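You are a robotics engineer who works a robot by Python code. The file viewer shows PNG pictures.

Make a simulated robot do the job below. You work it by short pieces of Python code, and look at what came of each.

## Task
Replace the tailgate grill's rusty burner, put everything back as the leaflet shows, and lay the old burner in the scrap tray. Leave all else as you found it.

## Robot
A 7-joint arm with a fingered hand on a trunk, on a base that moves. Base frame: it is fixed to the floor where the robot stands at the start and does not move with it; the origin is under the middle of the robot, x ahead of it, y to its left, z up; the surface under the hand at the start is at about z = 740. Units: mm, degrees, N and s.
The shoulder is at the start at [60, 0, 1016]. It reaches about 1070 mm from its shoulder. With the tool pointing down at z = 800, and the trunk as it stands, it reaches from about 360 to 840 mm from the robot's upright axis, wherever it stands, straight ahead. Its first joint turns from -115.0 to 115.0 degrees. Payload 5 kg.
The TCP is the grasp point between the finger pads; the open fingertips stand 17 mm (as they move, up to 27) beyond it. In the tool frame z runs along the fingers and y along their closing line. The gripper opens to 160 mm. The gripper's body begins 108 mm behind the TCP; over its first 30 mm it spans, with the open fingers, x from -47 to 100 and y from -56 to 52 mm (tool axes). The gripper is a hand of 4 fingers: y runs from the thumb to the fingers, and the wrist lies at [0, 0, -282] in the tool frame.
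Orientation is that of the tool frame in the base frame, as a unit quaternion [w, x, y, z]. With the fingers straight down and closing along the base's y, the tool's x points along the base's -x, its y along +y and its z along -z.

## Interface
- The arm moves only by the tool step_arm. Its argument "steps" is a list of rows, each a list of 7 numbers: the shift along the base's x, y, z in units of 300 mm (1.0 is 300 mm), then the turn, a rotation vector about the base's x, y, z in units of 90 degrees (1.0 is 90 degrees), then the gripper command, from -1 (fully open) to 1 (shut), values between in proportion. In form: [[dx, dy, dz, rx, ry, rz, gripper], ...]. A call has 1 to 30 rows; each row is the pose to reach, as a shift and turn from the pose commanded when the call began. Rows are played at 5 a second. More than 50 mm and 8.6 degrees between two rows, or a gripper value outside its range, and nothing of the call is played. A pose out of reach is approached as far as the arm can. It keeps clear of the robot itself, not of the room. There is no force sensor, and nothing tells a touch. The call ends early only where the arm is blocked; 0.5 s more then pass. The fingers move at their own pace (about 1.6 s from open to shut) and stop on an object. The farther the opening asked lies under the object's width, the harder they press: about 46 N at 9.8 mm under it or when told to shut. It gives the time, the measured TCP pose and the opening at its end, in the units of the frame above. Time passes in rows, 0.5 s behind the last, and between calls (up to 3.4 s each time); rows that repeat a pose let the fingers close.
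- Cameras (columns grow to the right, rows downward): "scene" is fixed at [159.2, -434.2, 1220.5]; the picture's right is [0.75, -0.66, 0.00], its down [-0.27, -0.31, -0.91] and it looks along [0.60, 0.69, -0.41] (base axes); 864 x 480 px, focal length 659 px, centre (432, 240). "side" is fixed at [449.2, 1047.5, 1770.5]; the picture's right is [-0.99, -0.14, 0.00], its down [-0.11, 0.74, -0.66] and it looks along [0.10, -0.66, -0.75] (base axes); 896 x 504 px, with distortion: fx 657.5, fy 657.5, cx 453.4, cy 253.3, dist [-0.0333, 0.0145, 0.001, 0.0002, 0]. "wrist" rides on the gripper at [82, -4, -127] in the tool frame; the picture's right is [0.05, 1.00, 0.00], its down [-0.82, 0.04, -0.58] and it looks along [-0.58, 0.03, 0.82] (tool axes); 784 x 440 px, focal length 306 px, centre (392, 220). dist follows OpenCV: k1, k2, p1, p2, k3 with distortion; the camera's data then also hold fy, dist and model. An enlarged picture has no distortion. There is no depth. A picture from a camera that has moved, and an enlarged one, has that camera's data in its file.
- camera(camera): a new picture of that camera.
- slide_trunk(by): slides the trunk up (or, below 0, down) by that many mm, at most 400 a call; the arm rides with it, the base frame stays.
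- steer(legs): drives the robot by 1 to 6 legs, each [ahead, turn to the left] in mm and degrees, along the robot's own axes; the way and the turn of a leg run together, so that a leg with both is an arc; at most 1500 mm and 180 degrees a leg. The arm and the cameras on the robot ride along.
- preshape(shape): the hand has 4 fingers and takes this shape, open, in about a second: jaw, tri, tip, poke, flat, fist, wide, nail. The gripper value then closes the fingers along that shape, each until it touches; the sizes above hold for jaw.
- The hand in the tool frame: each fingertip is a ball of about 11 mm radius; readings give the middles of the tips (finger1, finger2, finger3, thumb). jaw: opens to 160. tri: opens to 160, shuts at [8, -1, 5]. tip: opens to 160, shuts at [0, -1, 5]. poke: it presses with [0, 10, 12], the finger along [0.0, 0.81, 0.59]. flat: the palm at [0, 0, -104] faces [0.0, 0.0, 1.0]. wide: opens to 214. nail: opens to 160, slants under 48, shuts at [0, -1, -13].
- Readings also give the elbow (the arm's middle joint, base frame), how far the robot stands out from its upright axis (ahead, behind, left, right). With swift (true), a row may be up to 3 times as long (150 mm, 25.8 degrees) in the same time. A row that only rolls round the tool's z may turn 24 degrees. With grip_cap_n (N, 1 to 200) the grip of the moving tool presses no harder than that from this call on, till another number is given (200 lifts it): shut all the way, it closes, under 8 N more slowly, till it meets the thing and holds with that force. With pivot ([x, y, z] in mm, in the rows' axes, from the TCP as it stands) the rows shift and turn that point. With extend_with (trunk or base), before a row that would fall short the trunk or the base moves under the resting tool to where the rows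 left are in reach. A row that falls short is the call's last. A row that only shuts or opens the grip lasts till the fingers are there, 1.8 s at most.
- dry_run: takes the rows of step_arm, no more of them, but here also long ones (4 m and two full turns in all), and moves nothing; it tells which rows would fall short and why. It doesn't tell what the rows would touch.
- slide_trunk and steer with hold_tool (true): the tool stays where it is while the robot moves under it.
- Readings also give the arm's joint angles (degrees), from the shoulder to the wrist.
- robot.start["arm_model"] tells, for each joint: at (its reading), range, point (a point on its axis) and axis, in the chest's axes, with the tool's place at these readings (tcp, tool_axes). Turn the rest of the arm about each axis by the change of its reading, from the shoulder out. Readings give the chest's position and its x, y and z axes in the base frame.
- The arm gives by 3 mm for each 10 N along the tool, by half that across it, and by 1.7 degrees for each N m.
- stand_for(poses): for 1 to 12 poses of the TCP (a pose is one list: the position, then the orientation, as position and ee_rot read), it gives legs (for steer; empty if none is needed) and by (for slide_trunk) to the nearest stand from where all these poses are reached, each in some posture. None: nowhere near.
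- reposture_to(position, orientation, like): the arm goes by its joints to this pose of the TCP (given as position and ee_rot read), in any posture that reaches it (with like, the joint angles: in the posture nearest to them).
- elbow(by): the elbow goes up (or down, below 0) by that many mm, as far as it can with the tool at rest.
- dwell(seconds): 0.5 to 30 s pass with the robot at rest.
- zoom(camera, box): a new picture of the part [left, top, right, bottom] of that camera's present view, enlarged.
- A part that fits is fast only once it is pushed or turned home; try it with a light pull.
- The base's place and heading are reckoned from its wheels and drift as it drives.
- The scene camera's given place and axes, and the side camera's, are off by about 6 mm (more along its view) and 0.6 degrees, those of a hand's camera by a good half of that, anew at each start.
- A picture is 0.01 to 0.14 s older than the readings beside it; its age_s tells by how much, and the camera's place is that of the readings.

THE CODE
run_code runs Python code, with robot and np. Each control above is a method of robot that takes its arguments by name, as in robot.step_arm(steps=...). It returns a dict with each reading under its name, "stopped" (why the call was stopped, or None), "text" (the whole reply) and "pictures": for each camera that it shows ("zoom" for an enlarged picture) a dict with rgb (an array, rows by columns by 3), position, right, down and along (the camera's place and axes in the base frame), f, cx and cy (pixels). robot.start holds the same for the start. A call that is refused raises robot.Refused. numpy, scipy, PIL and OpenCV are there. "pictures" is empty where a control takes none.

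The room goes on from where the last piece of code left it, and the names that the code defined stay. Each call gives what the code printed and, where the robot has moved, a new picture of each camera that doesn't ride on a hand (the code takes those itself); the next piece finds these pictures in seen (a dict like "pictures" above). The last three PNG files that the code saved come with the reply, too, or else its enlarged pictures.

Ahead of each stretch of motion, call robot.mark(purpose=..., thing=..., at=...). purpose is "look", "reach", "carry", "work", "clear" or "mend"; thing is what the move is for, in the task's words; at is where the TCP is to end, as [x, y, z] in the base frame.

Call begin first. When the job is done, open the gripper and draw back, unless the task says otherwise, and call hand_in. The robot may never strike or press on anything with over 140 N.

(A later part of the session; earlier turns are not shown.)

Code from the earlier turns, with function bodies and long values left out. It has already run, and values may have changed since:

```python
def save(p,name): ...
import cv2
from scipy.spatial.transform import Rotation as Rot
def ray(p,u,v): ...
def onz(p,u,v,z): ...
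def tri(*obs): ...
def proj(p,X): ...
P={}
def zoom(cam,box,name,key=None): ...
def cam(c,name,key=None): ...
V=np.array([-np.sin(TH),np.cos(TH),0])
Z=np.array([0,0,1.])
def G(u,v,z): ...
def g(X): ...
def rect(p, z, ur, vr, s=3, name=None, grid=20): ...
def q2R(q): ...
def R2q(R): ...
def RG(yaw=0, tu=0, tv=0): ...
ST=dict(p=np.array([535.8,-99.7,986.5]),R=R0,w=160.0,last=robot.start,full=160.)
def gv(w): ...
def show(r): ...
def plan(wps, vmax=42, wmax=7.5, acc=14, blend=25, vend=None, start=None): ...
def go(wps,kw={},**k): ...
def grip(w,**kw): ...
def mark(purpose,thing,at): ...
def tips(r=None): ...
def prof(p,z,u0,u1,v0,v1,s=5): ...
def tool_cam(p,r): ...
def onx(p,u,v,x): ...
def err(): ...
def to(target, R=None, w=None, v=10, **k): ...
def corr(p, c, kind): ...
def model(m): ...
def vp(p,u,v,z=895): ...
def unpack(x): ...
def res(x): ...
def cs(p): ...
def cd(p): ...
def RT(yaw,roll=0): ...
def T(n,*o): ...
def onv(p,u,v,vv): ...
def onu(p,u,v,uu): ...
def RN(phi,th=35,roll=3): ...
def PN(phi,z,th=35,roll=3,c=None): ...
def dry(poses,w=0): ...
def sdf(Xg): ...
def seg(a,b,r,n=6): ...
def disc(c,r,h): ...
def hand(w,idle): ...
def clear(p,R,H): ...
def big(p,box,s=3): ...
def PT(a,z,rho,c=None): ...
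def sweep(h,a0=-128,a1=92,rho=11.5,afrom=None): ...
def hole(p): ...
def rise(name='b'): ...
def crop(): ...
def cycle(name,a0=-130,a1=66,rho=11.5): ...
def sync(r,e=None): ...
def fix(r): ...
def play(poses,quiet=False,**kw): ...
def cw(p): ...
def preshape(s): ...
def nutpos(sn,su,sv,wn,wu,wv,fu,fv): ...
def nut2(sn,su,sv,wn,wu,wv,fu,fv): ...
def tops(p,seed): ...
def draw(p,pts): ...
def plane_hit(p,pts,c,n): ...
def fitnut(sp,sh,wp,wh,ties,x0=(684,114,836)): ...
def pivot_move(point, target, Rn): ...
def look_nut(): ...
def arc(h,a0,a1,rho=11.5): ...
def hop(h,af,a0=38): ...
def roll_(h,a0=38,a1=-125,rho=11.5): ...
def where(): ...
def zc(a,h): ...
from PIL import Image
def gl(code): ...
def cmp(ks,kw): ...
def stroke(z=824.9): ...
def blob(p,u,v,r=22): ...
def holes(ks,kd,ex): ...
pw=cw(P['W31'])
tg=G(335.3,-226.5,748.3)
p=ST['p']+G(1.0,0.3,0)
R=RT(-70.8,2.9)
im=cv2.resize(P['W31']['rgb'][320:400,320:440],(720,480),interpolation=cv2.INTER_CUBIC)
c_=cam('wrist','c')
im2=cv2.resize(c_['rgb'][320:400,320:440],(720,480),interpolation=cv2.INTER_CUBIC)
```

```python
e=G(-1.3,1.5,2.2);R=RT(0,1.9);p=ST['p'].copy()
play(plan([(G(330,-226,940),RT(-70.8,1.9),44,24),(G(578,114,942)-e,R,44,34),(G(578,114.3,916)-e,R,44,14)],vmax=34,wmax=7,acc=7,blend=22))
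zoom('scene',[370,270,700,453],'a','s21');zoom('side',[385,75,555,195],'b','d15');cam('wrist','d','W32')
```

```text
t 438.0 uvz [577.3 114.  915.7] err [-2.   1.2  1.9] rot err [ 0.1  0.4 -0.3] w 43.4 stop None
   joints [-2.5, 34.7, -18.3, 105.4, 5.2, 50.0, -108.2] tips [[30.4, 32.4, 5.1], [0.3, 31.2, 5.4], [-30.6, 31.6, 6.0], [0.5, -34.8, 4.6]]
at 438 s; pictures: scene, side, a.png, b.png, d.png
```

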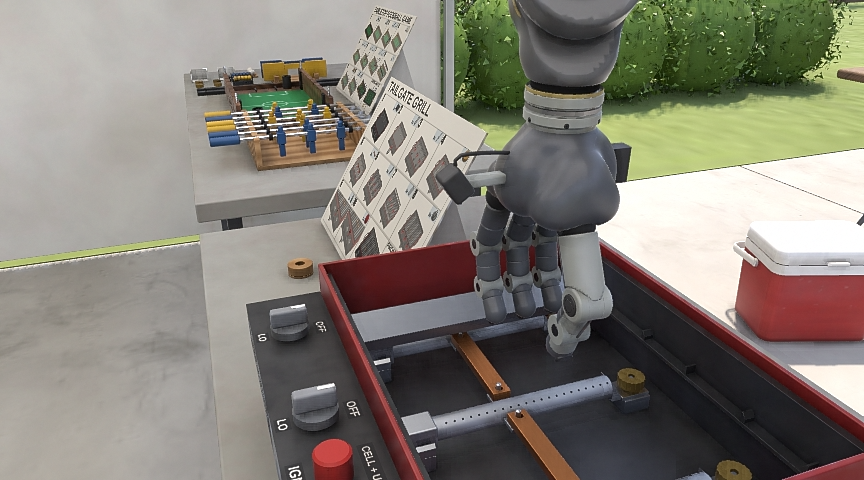

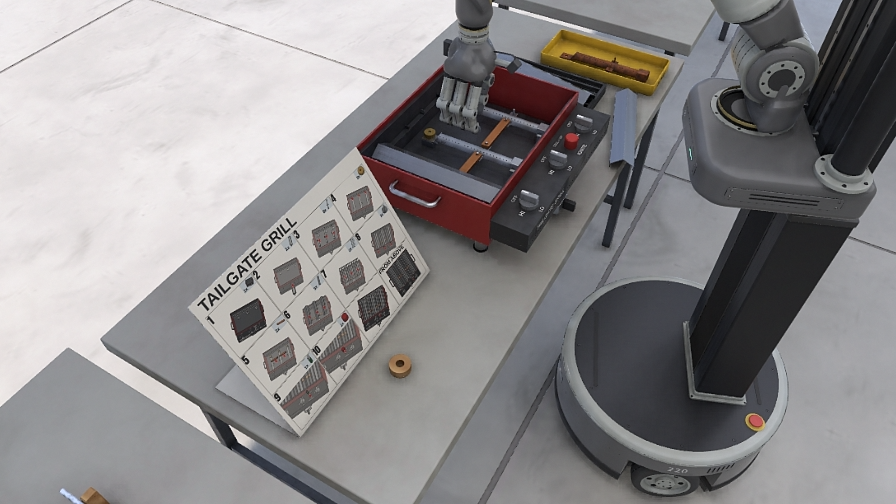

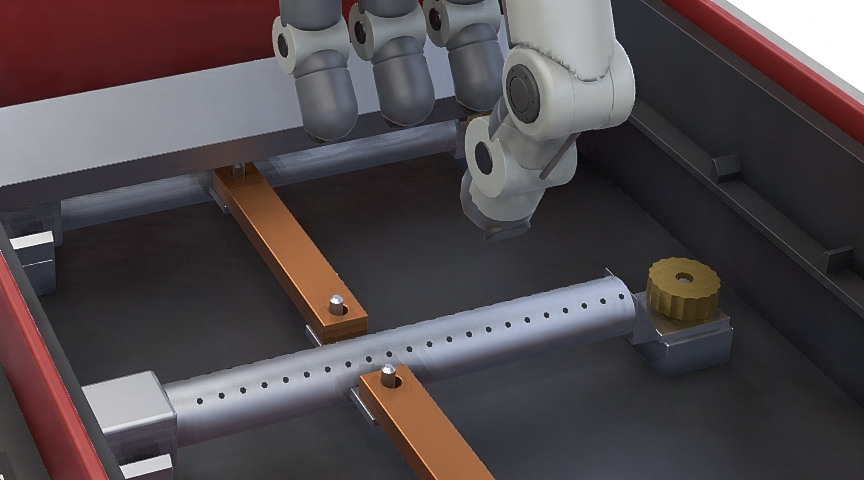

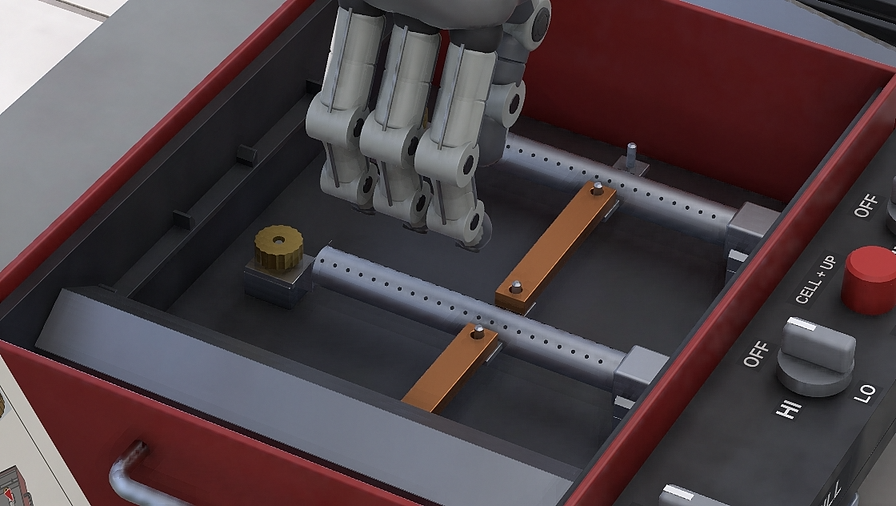

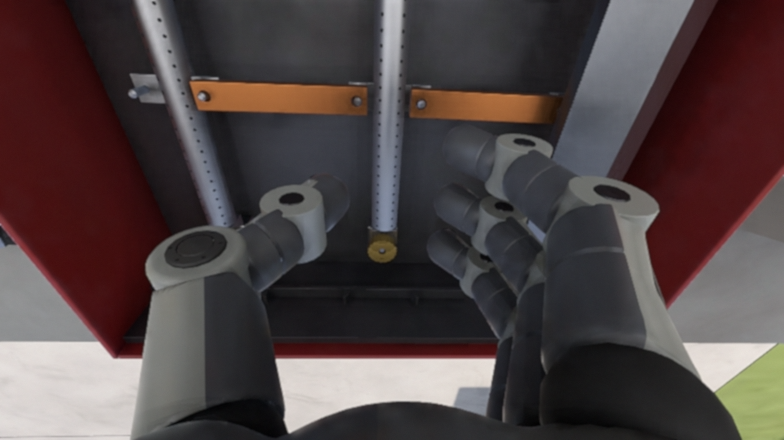

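```python
pd_=zoom('side',[570,70,690,180],'b','d17');rect(cd(pd_),751.5,(220,440),(-400,-50),3,'c',20)
mark('mend','heat tent',G(325,-226,757))
e=G(-0.8,2.5,3);R2=RT(-72,6)
play(plan([(G(570,100,945),RT(-2,2),60,30),(G(330,-220,945),R2,70),(G(325,-226,812)-e,R2,70)],blend=40),grip_cap_n=200)
pw=cam('wrist','d','W33');rect(cw(pw),750,(220,440),(-400,-50),3,'e',20)
```

```text
t 441.6 uvz [ 323.6 -228.7  810.7] err [-2.2 -0.2  1.7] rot err [ 0.3  0.1 -0.2] w 68.2 stop None
   joints [48.9, 34.8, -19.8, 136.0, 58.5, 21.3, -129.6] tips [[30.0, 44.6, 6.1], [0.6, 45.1, 6.1], [-30.0, 44.8, 6.1], [-0.5, -47.1, 4.3]]
at 442 s; pictures: scene, side, c.png, d.png, e.png
```

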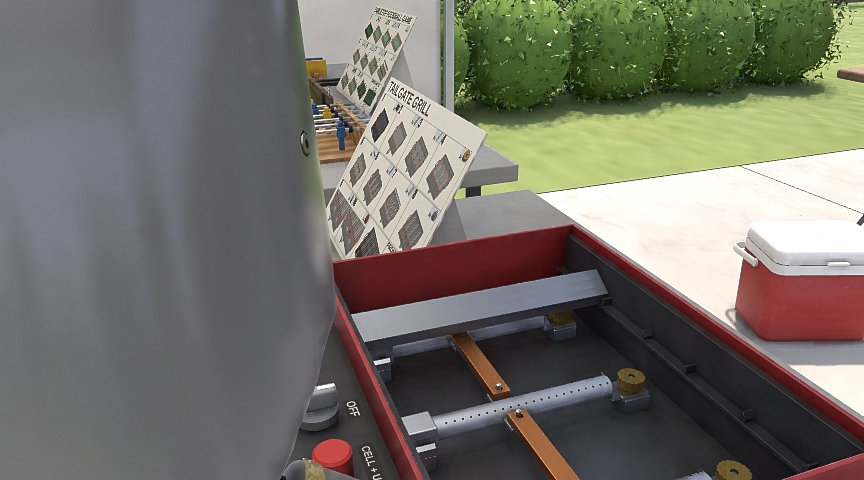

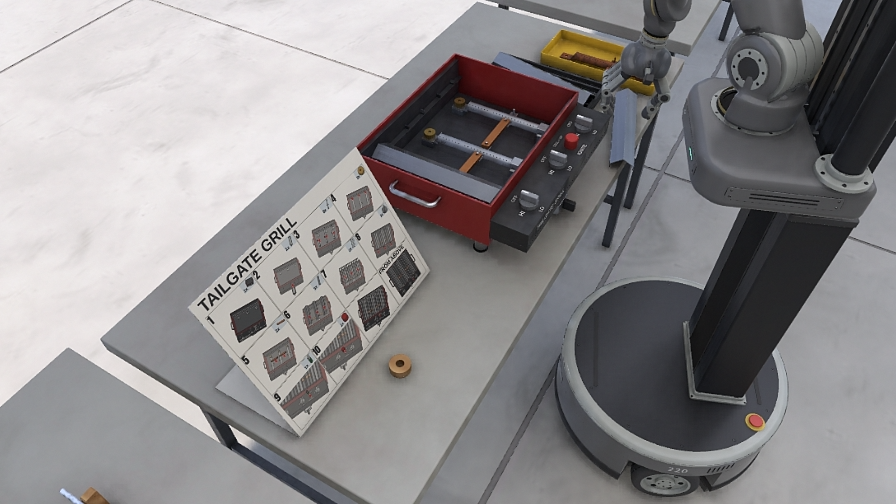

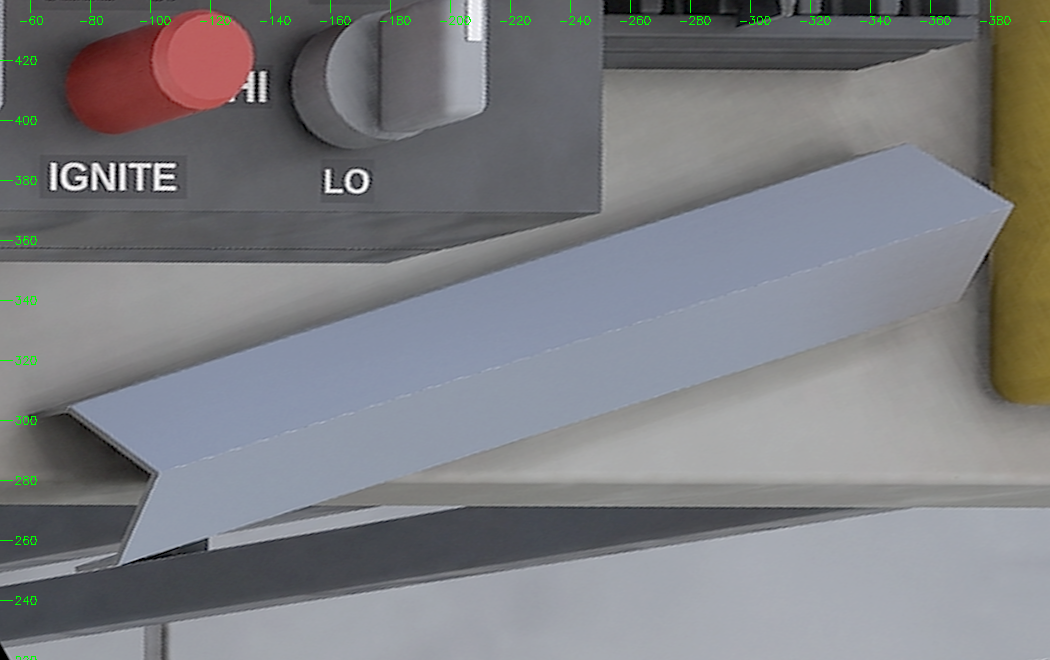

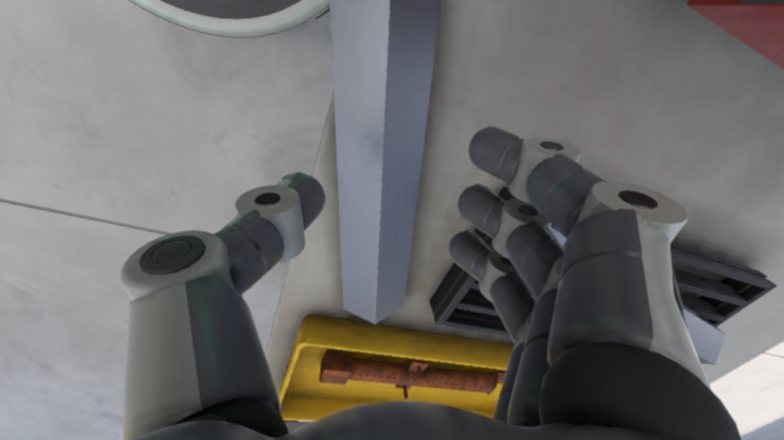

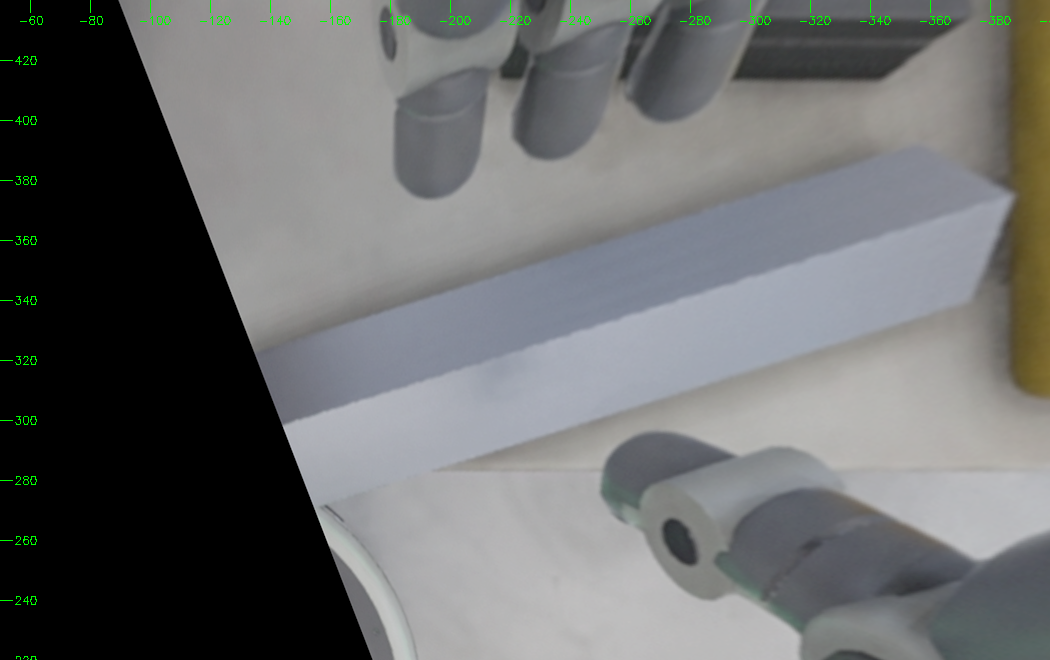

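```python
R=RT(-72.5,7);yd=G(np.cos(np.radians(17.5)),np.sin(np.radians(17.5)),0);c_=G(321.8,-226.8,0)
e=G(-1.5,0.8,0);tg=c_-e+Z*748
mark('mend','heat tent',c_-9*yd+Z*753)
play(plan([(tg-3*yd+Z*16,R,76,18),(tg-3*yd,R,76,7)],vmax=18));print(tips())
play([(tg-6*yd,R,62),(tg-9*yd,R,50),(tg-9*yd,R,44)],grip_cap_n=22);print(tips())
cam('wrist','d','W31');zoom('wrist',[290,120,490,260],'b');zoom('side',[600,80,680,150],'a')
```

```text
t 443.2 uvz [ 316.2 -227.6  752.8] err [-4.2  0.9  4.8] rot err [ 0.1 -0.1  0.1] w 74.9 stop None
   joints [65.7, 42.9, -3.5, 134.5, 89.1, 10.3, -158.9] tips [[30.1, 47.6, 6.8], [0.2, 48.0, 5.6], [-30.4, 47.8, 6.2], [0.8, -49.2, 3.5]]
[[ 352.9 -184.3  752. ]
 [ 362.2 -212.8  753.2]
 [ 371.3 -242.   752.5]
 [ 269.8 -241.4  743.2]]
t 444.3 uvz [ 311.2 -230.6  753.1] err [-3.5 -0.3  5.1] rot err [ 0.1 -0.1 -0.3] w 54.5 stop None
   joints [67.5, 42.7, -2.8, 134.9, 90.2, 9.9, -160.8] tips [[30.1, 35.7, 5.0], [0.6, 35.7, 4.9], [-29.7, 35.6, 5.2], [-0.3, -39.5, 2.6]]
[[ 336.7 -191.2  752.6]
 [ 345.4 -219.4  752.7]
 [ 354.3 -248.4  752.3]
 [ 274.1 -242.4  745.6]]
at 444 s; pictures: scene, side, d.png, b.png, a.png
```

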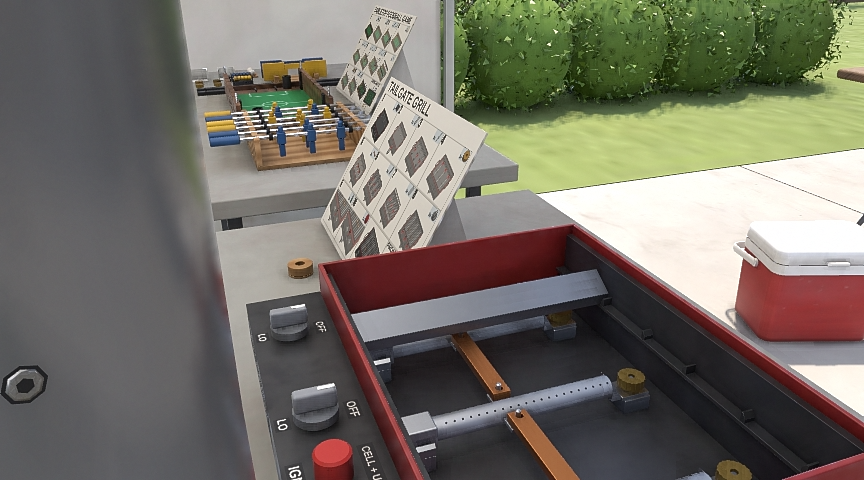

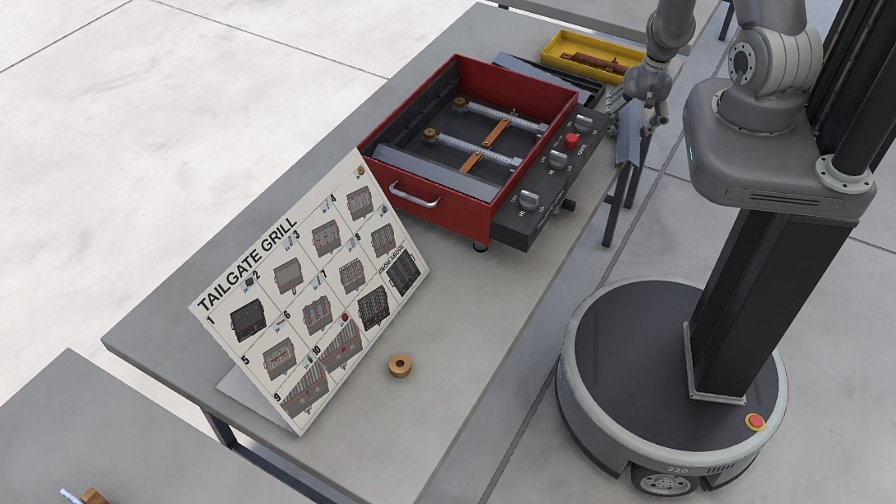

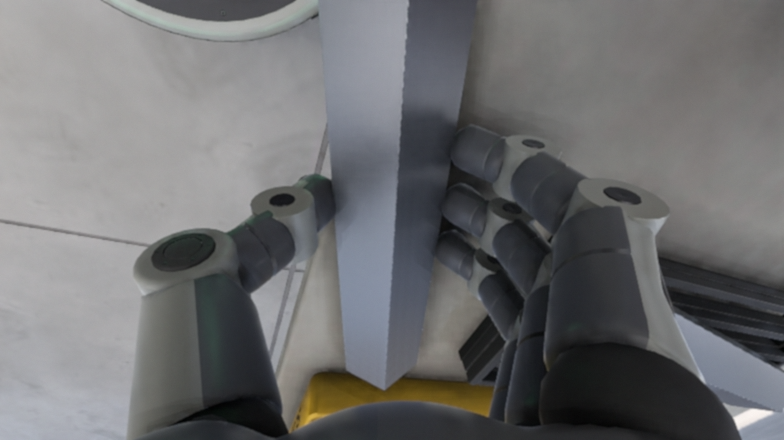

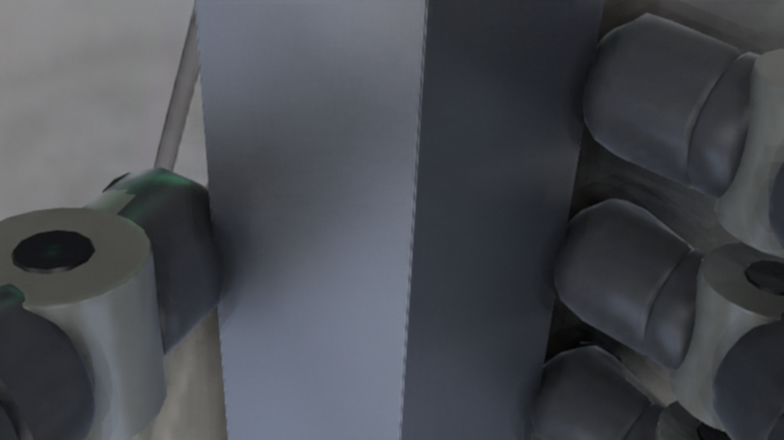

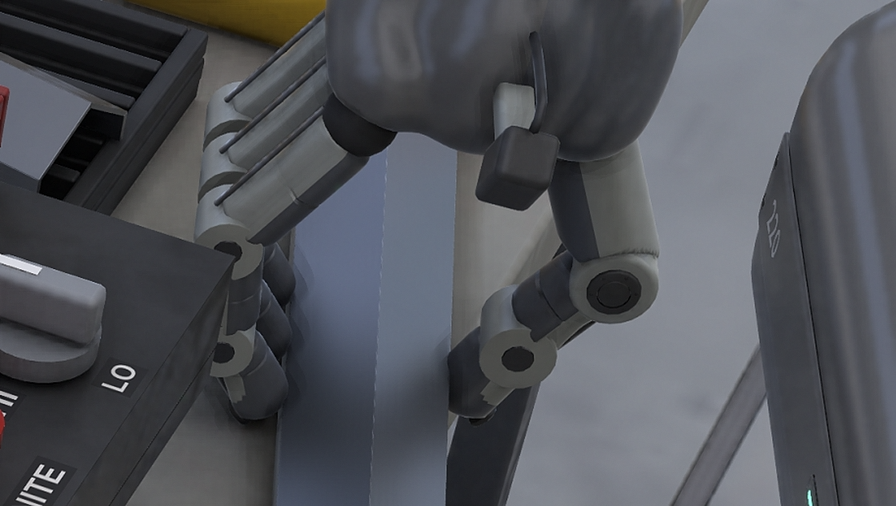

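```python
print([(j['range']) for j in robot.start['arm_model']['joints']] if 'joints' in robot.start['arm_model'] else robot.start['arm_model'])
mark('carry','heat tent',G(577.5,114,858))
p=ST['p'].copy();R=ST['R']
play([(p+G(0,0,d),R,44) for d in (4,9,16,25,35,43,47)]);print(tips())
cam('wrist','d','W34');zoom('wrist',[290,120,490,260],'b')
```

```text
{'at': [13.69, 10.6, 2.03, 102.98, -22.62, 78.48, -123.75], 'range': [[-112.0, 112.0], [-18.0, 155.0], [-147.0, 147.0], [2.0, 147.0], [-164.0, 164.0], [-164.0, 164.0], [-172.0, 172.0]], 'point': [[60.0, 0.0, -99.9], [60.0, 0.0, 0.1], [80.7, -5.1, 114.2], [167.1, -24.7, 373.1], [295.5, -51.2, 359.0], [535.6, -100.2, 252.2], [535.6, -100.2, 182.2]], 'axis': [[0.0, 0.0, -1.0], [0.2367, 0.9716, 0.0], [0.1786, -0.0435, 0.983], [0.2027, 0.9792, 0.0065], [0.8981, -0.1832, -0.3998], [0.4812, 0.72, -0.5], [0.0001, 0.0002, -1.0]], 'slides': [False, False, False, False, False, False, False], 'tcp': [535.7, -100.1, -29.6], 'tool_axes': [[-1.0, 0.0001, -0.0001], [0.0001, 1.0, 0.0002], [0.0001, 0.0002, -1.0]]}
t 446.2 uvz [ 313.  -229.5  797.1] err [-1.7  0.8  2.1] rot err [0.1 0.1 0.1] w 50.1 stop None
   joints [56.9, 35.7, -13.4, 136.9, 65.6, 17.3, -137.4] tips [[30.1, 34.5, 6.2], [-0.5, 35.0, 6.4], [-29.8, 35.7, 5.5], [0.2, -37.4, 3.9]]
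[[ 337.2 -190.2  795.2]
 [ 347.  -219.2  794.9]
 [ 356.4 -247.   795.8]
 [ 278.  -240.3  788.7]]
at 446 s; pictures: scene, side, d.png, b.png
```

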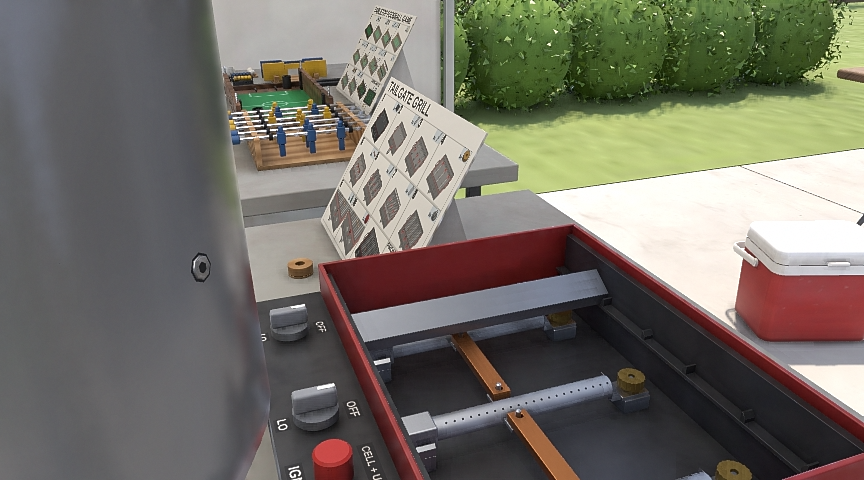

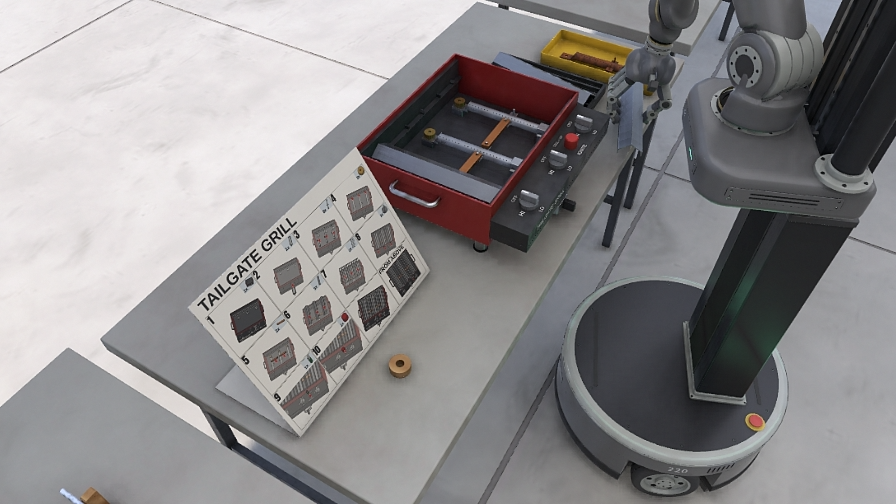

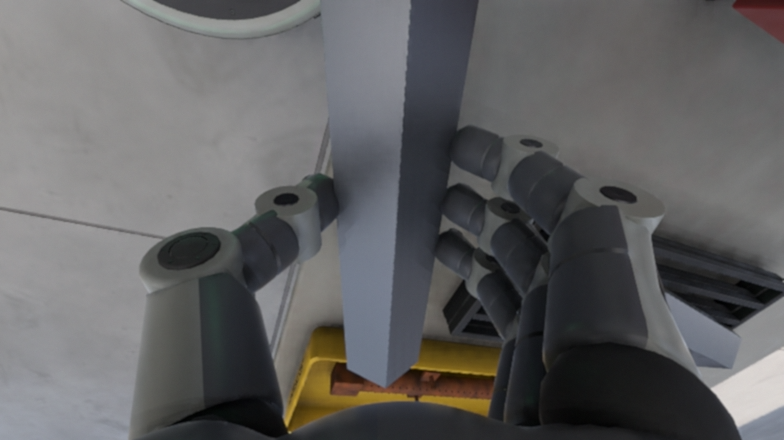

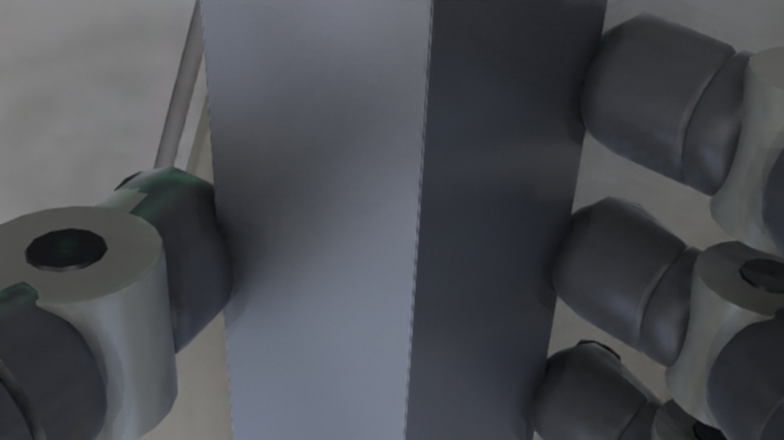

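```python
p=ST['p'].copy()
play([(p+G(0.1*d,0,d),R,44) for d in (4,11,20,30,38,42)]);print(tips())
cam('wrist','d','W35');zoom('wrist',[290,120,490,260],'b')
Image.fromarray(np.hstack([cv2.resize(P[k]['rgb'][100:400,300:480],(540,900),interpolation=cv2.INTER_CUBIC) for k in('W31','W34','W35')])).save('c.png')
```

```text
t 447.7 uvz [ 317.1 -228.7  838.7] err [-1.8  1.6  1.7] rot err [ 0.1  0.2 -0.1] w 50.1 stop None
   joints [47.8, 29.7, -22.7, 138.0, 51.8, 23.8, -125.5] tips [[30.1, 34.5, 6.2], [-0.5, 35.0, 6.4], [-29.8, 35.7, 5.5], [0.2, -37.4, 3.9]]
[[ 341.5 -189.5  836.8]
 [ 351.1 -218.5  836.5]
 [ 360.5 -246.3  837.4]
 [ 282.  -239.5  830.3]]
at 448 s; pictures: scene, side, d.png, b.png, c.png
```

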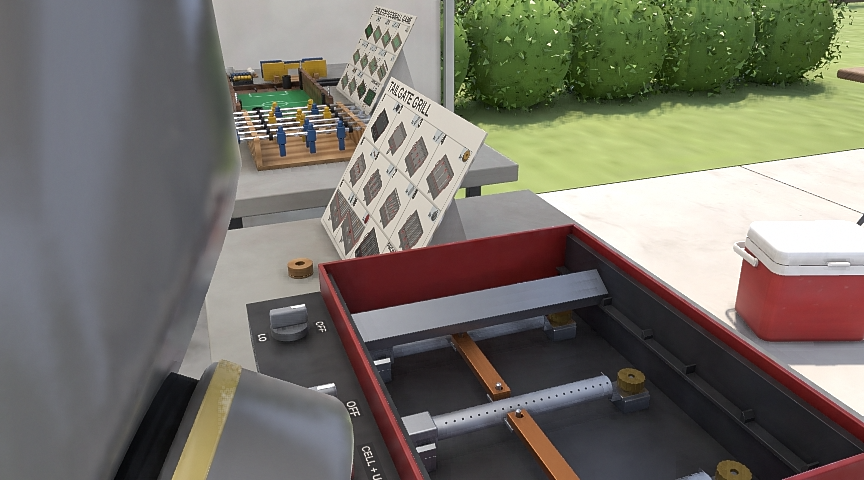

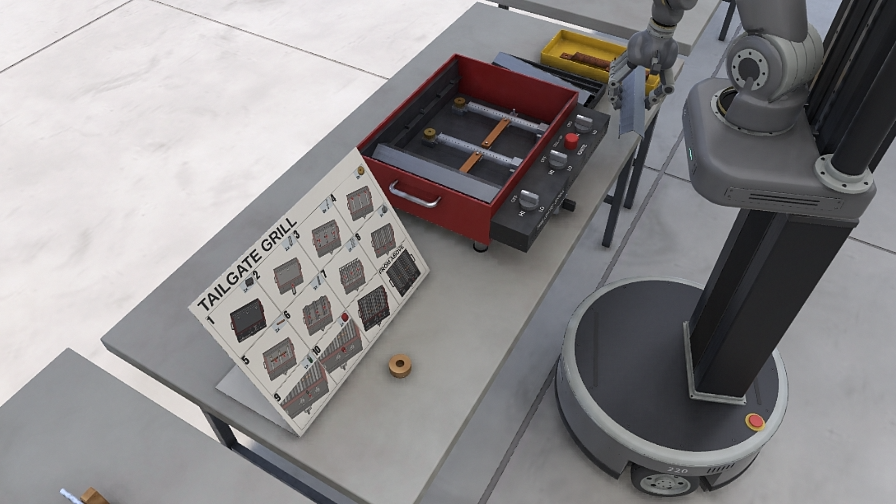

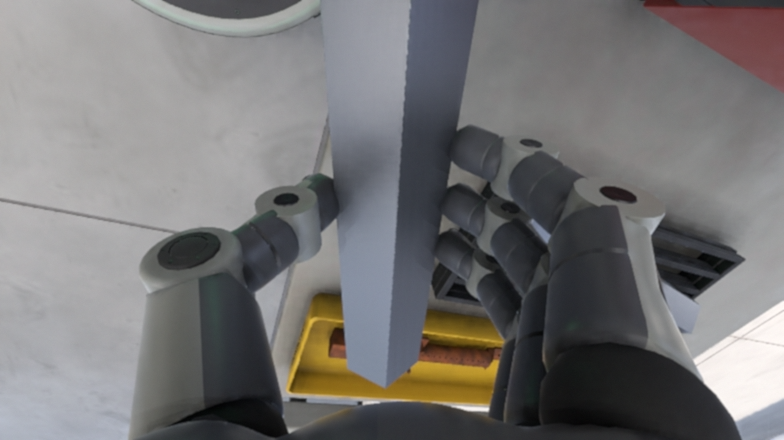

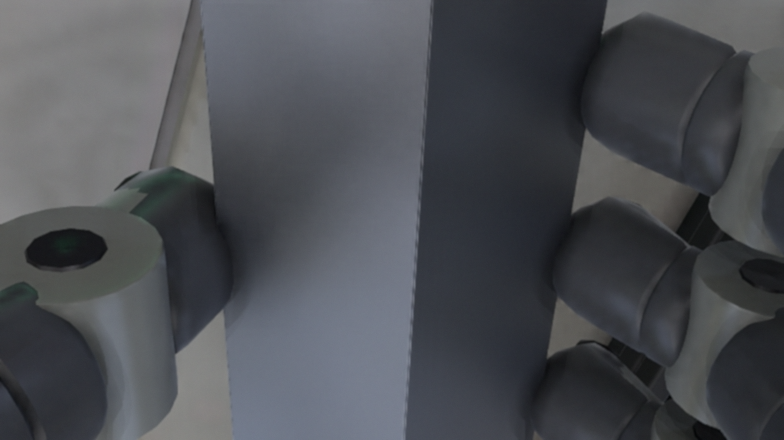

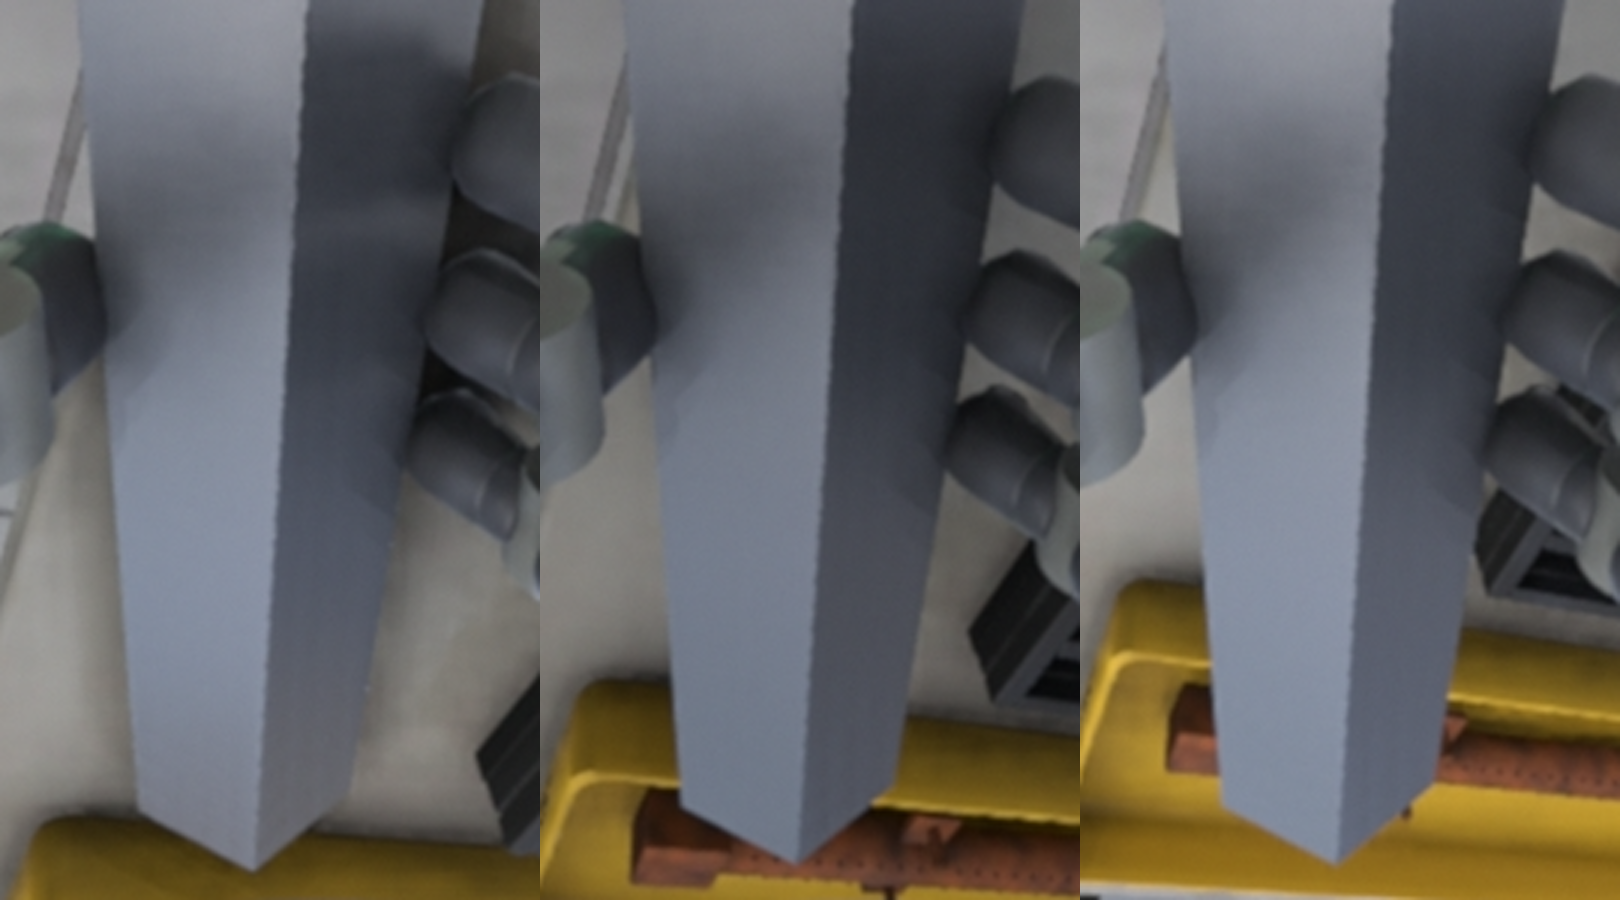

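```python
e=G(-1.7,1.3,2.1);R=RT(0,7.5)
play(plan([(G(335,-222,940),RT(-70,7),44,24),(G(578,114,940)-e,R,44,34),(G(578,114.3,913)-e,R,44,14)],vmax=34,wmax=7,acc=7,blend=22))
zoom('scene',[370,270,700,453],'a','s21');zoom('side',[385,75,555,195],'b','d15');cam('wrist','d','W32')
```

```text
t 452.4 uvz [577.2 113.8 913.6] err [-2.5  0.8  2.7] rot err [-0.1  0.1 -0.1] w 49.9 stop None
   joints [4.2, 33.9, -13.3, 106.6, 9.7, 48.7, -113.8] tips [[30.1, 34.5, 6.2], [-0.5, 35.0, 6.4], [-30.4, 35.2, 5.8], [0.2, -37.4, 3.9]]
at 452 s; pictures: scene, side, a.png, b.png, d.png
```

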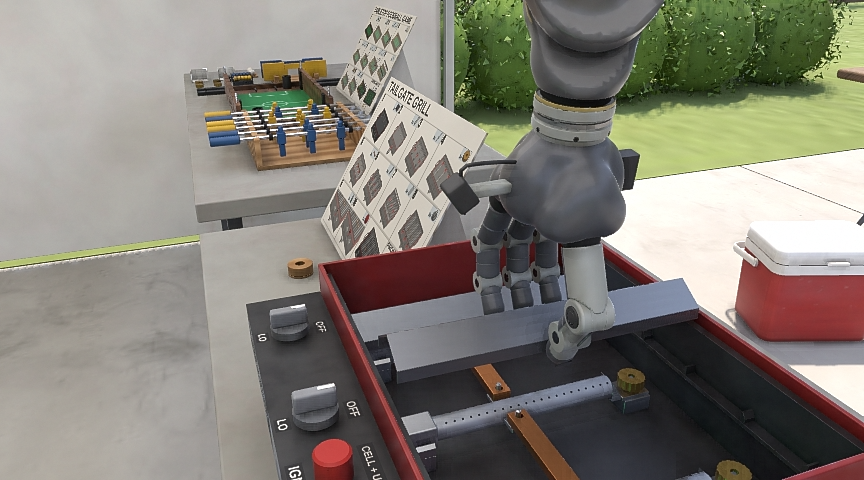

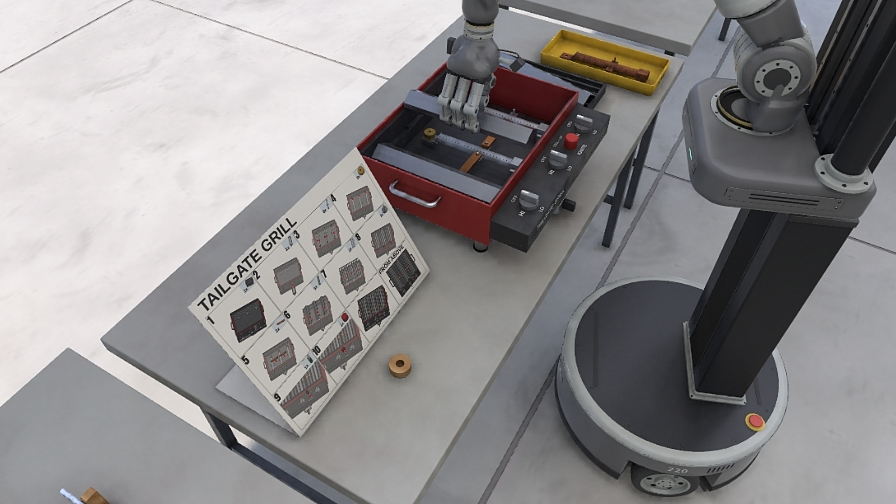

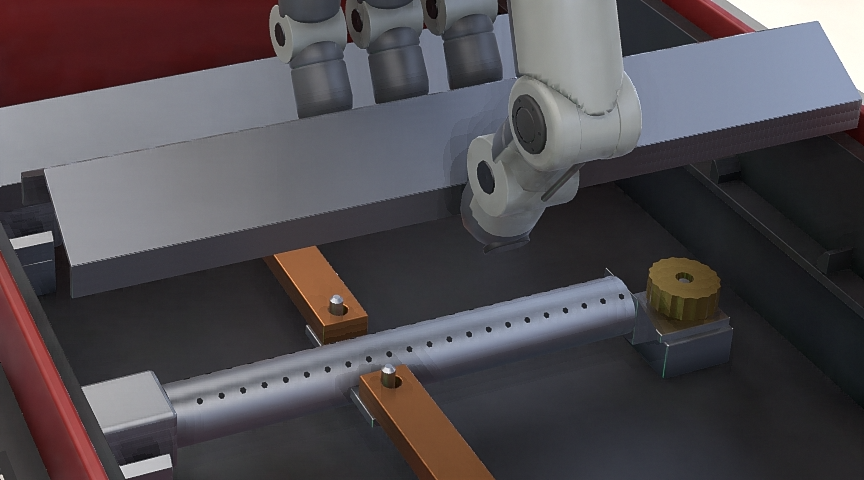

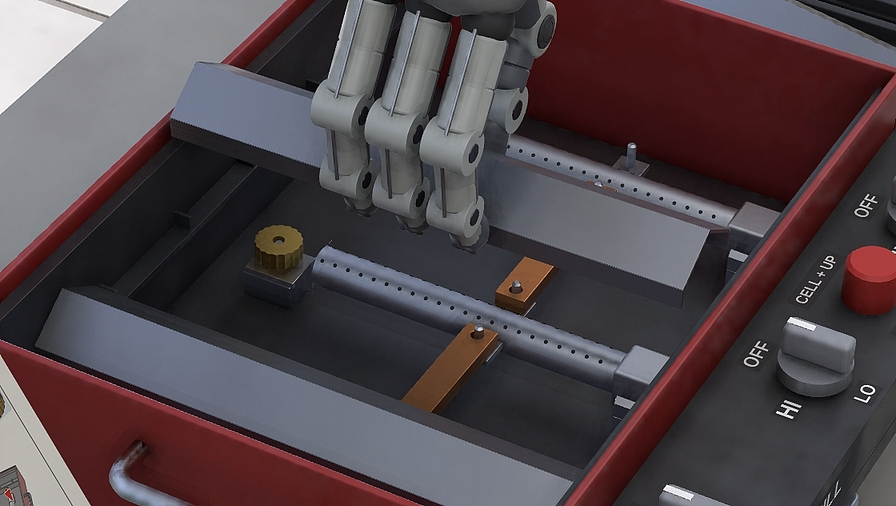

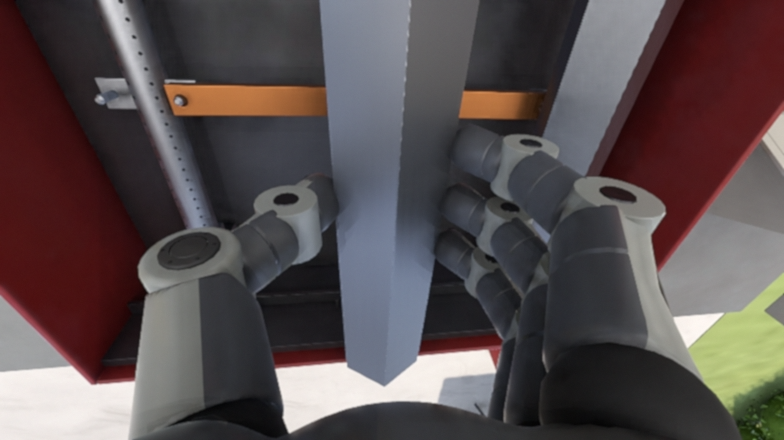

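```python
s_=cs(P['s21']);d_=cd(P['d15'])
F=T('front ridge',(s_,45,169),(d_,710,230));B=T('back ridge',(s_,819,21),(d_,196,62))
T('front left bottom',(s_,23,206),(d_,681,308));T('front right shoulder',(s_,70,265),(d_,733,226))
def seat(F,B,vc,zr=870.0,look=True):
    c=(F+B)/2;yw=np.degrees(np.arctan2(B[1]-F[1],B[0]-F[0]));pt=np.degrees(np.arctan2(B[2]-F[2],B[0]-F[0]))
    print('centre',c,'yaw',yw,'pitch',pt)
    R=Rot.from_rotvec(V*np.radians(pt))*Rot.from_rotvec(Z*np.radians(-yw))*ST['R']
    p=ST['p']+G(579.2-c[0],vc-c[1],0);dz=zr-c[2]-0.8
    return p,R,dz
p,R,dz=seat(F,B,113.2);print(g(p),dz)
```

```text
front ridge [434.4 114.4 926.5] [0.2, 0.2]
back ridge [729.9 115.7 924.3] [0.1, 0.1]
front left bottom [434.1 141.2 896.7] [0.4, 0.4]
front right shoulder [433.4  85.6 909.9] [0.0, 0.0]
centre [582.1 115.  925.4] yaw 0.2661340901646647 pitch -0.42977793102819334
[576.8 111.2 910.9] -56.24142188080695
at 452 s; pictures: none, as the robot has not moved
```

```python
p=p+G(0.5,0.3,0)
play([(p+Z*-1,R,44)]+plan([(p+Z*(dz+10),R,44,12),(p+Z*dz,R,44,5)],start=(p+Z*-1,R,44),vmax=12,blend=2))
zoom('scene',[370,290,700,473],'a','s21');zoom('side',[385,85,555,205],'b','d15');cam('wrist','d','W32')
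print(proj(cs(P['s21']),[G(431.8,113.2,870),G(726.6,113.2,870)]),proj(cd(P['d15']),[G(431.8,113.2,870),G(726.6,113.2,870)]))
```

```text
t 454.2 uvz [576.  113.4 858.3] err [-1.3  2.   3.6] rot err [-0.3  0.4 -0.1] w 49.9 stop None
   joints [6.5, 39.6, -10.5, 106.8, 13.8, 41.4, -114.3] tips [[30.1, 34.5, 6.2], [-0.5, 35.0, 6.4], [-30.4, 35.2, 5.8], [0.2, -37.4, 3.9]]
[[ 43.6 269.3]
 [794.8 101.2]] [[705.7 278.3]
 [208.8 104.7]]
at 454 s; pictures: scene, side, a.png, b.png, d.png
```

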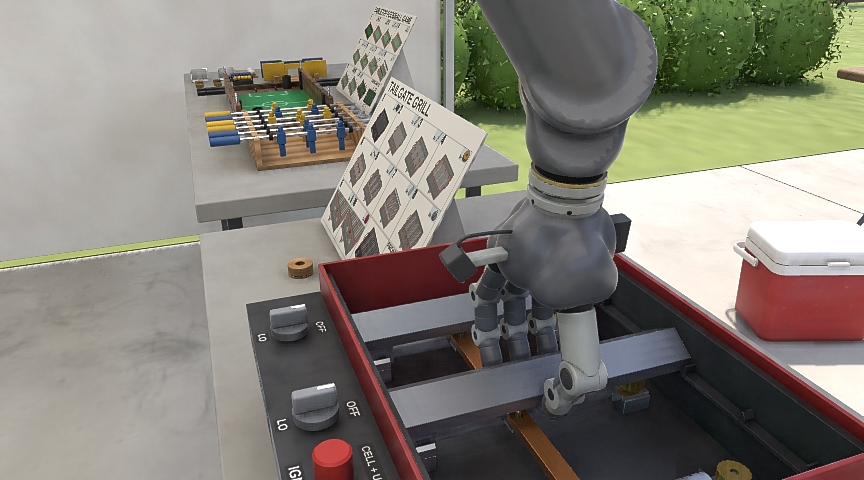

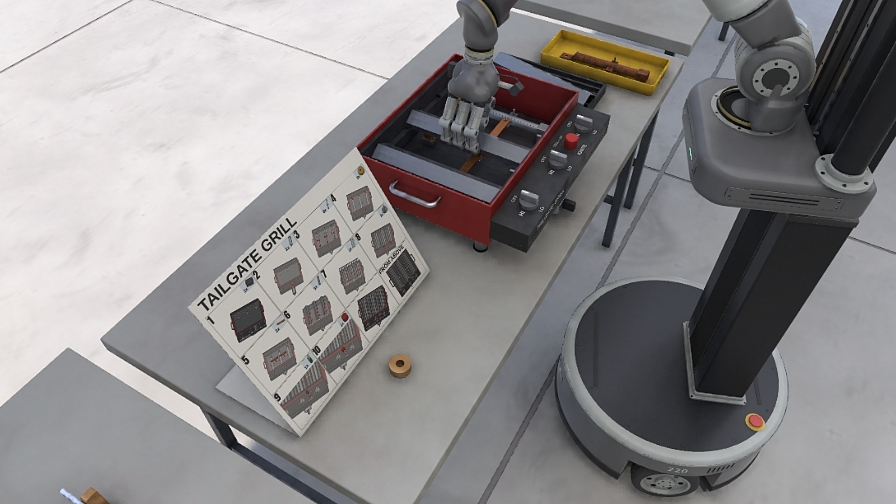

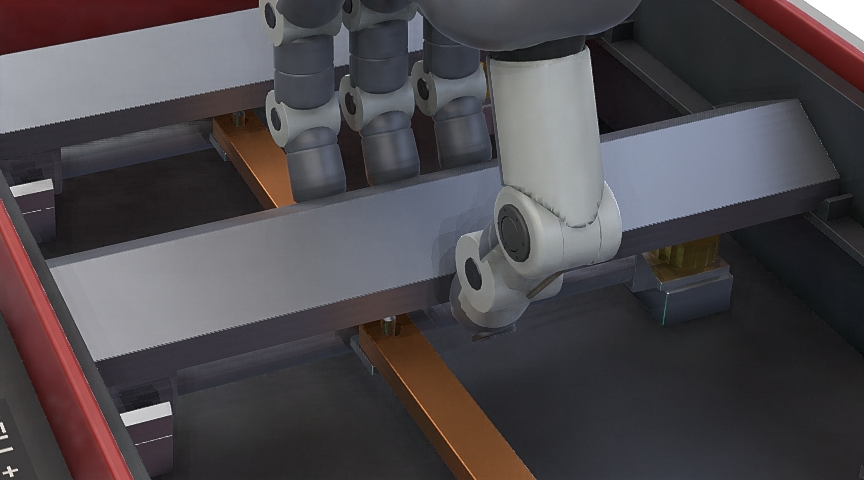

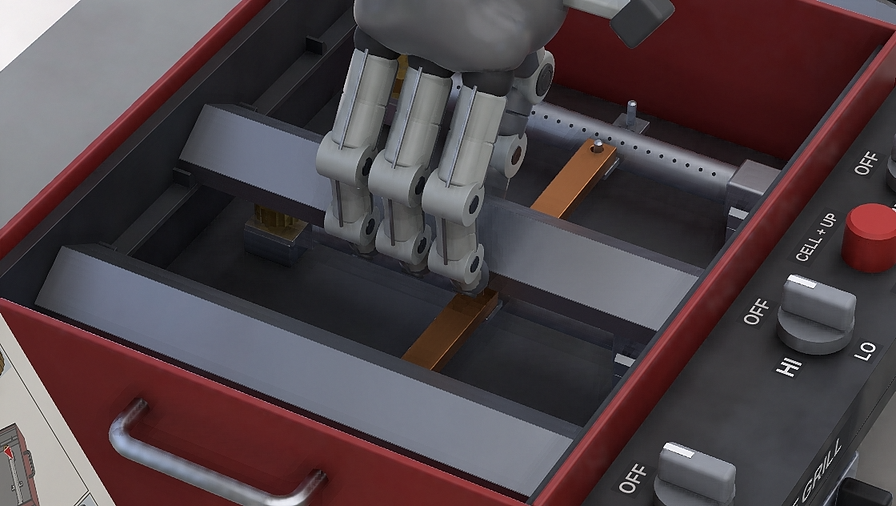

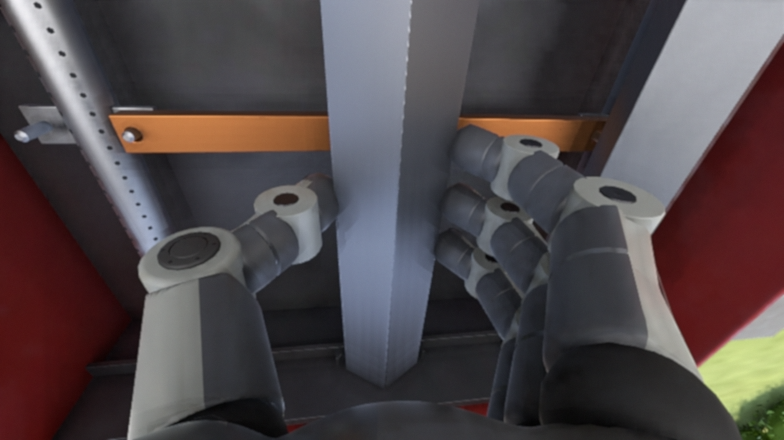

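```python
p=ST['p']+G(0,0,-0.6);R=ST['R']
mark('clear','heat tent',G(577,113,945))
play([(p,R,66)],quiet=True)
e=G(-1.5,1.5,2.2);R2=RT(-12,1.3)
mark('reach','heat tent',G(576,-283,789))
play(plan([(p+G(0,0,88),RT(0,5),66,34),(G(577,-280,945),R2,72),(G(576,-283,840)-e,R2,72)],blend=40),grip_cap_n=200)
pw=cam('wrist','d','W36');rect(cw(pw),782,(420,760),(-390,-190),3,'e',20);rect(cw(pw),769,(480,680),(-380,-200),4.5,'c',10)
zoom('scene',[330,240,760,479],'a','s21')
```

```text
t 459.4 uvz [ 575.7 -282.5  840.7] err [-1.8  2.   2.9] rot err [-0.1  0.3 -0.1] w 70.9 stop None
   joints [38.0, 50.9, -19.4, 89.1, 9.3, 52.1, -138.2] tips [[30.4, 46.0, 5.5], [0.0, 46.1, 5.7], [-30.2, 45.9, 5.7], [-0.2, -48.2, 3.4]]
at 459 s; pictures: scene, side, e.png, c.png, a.png
```

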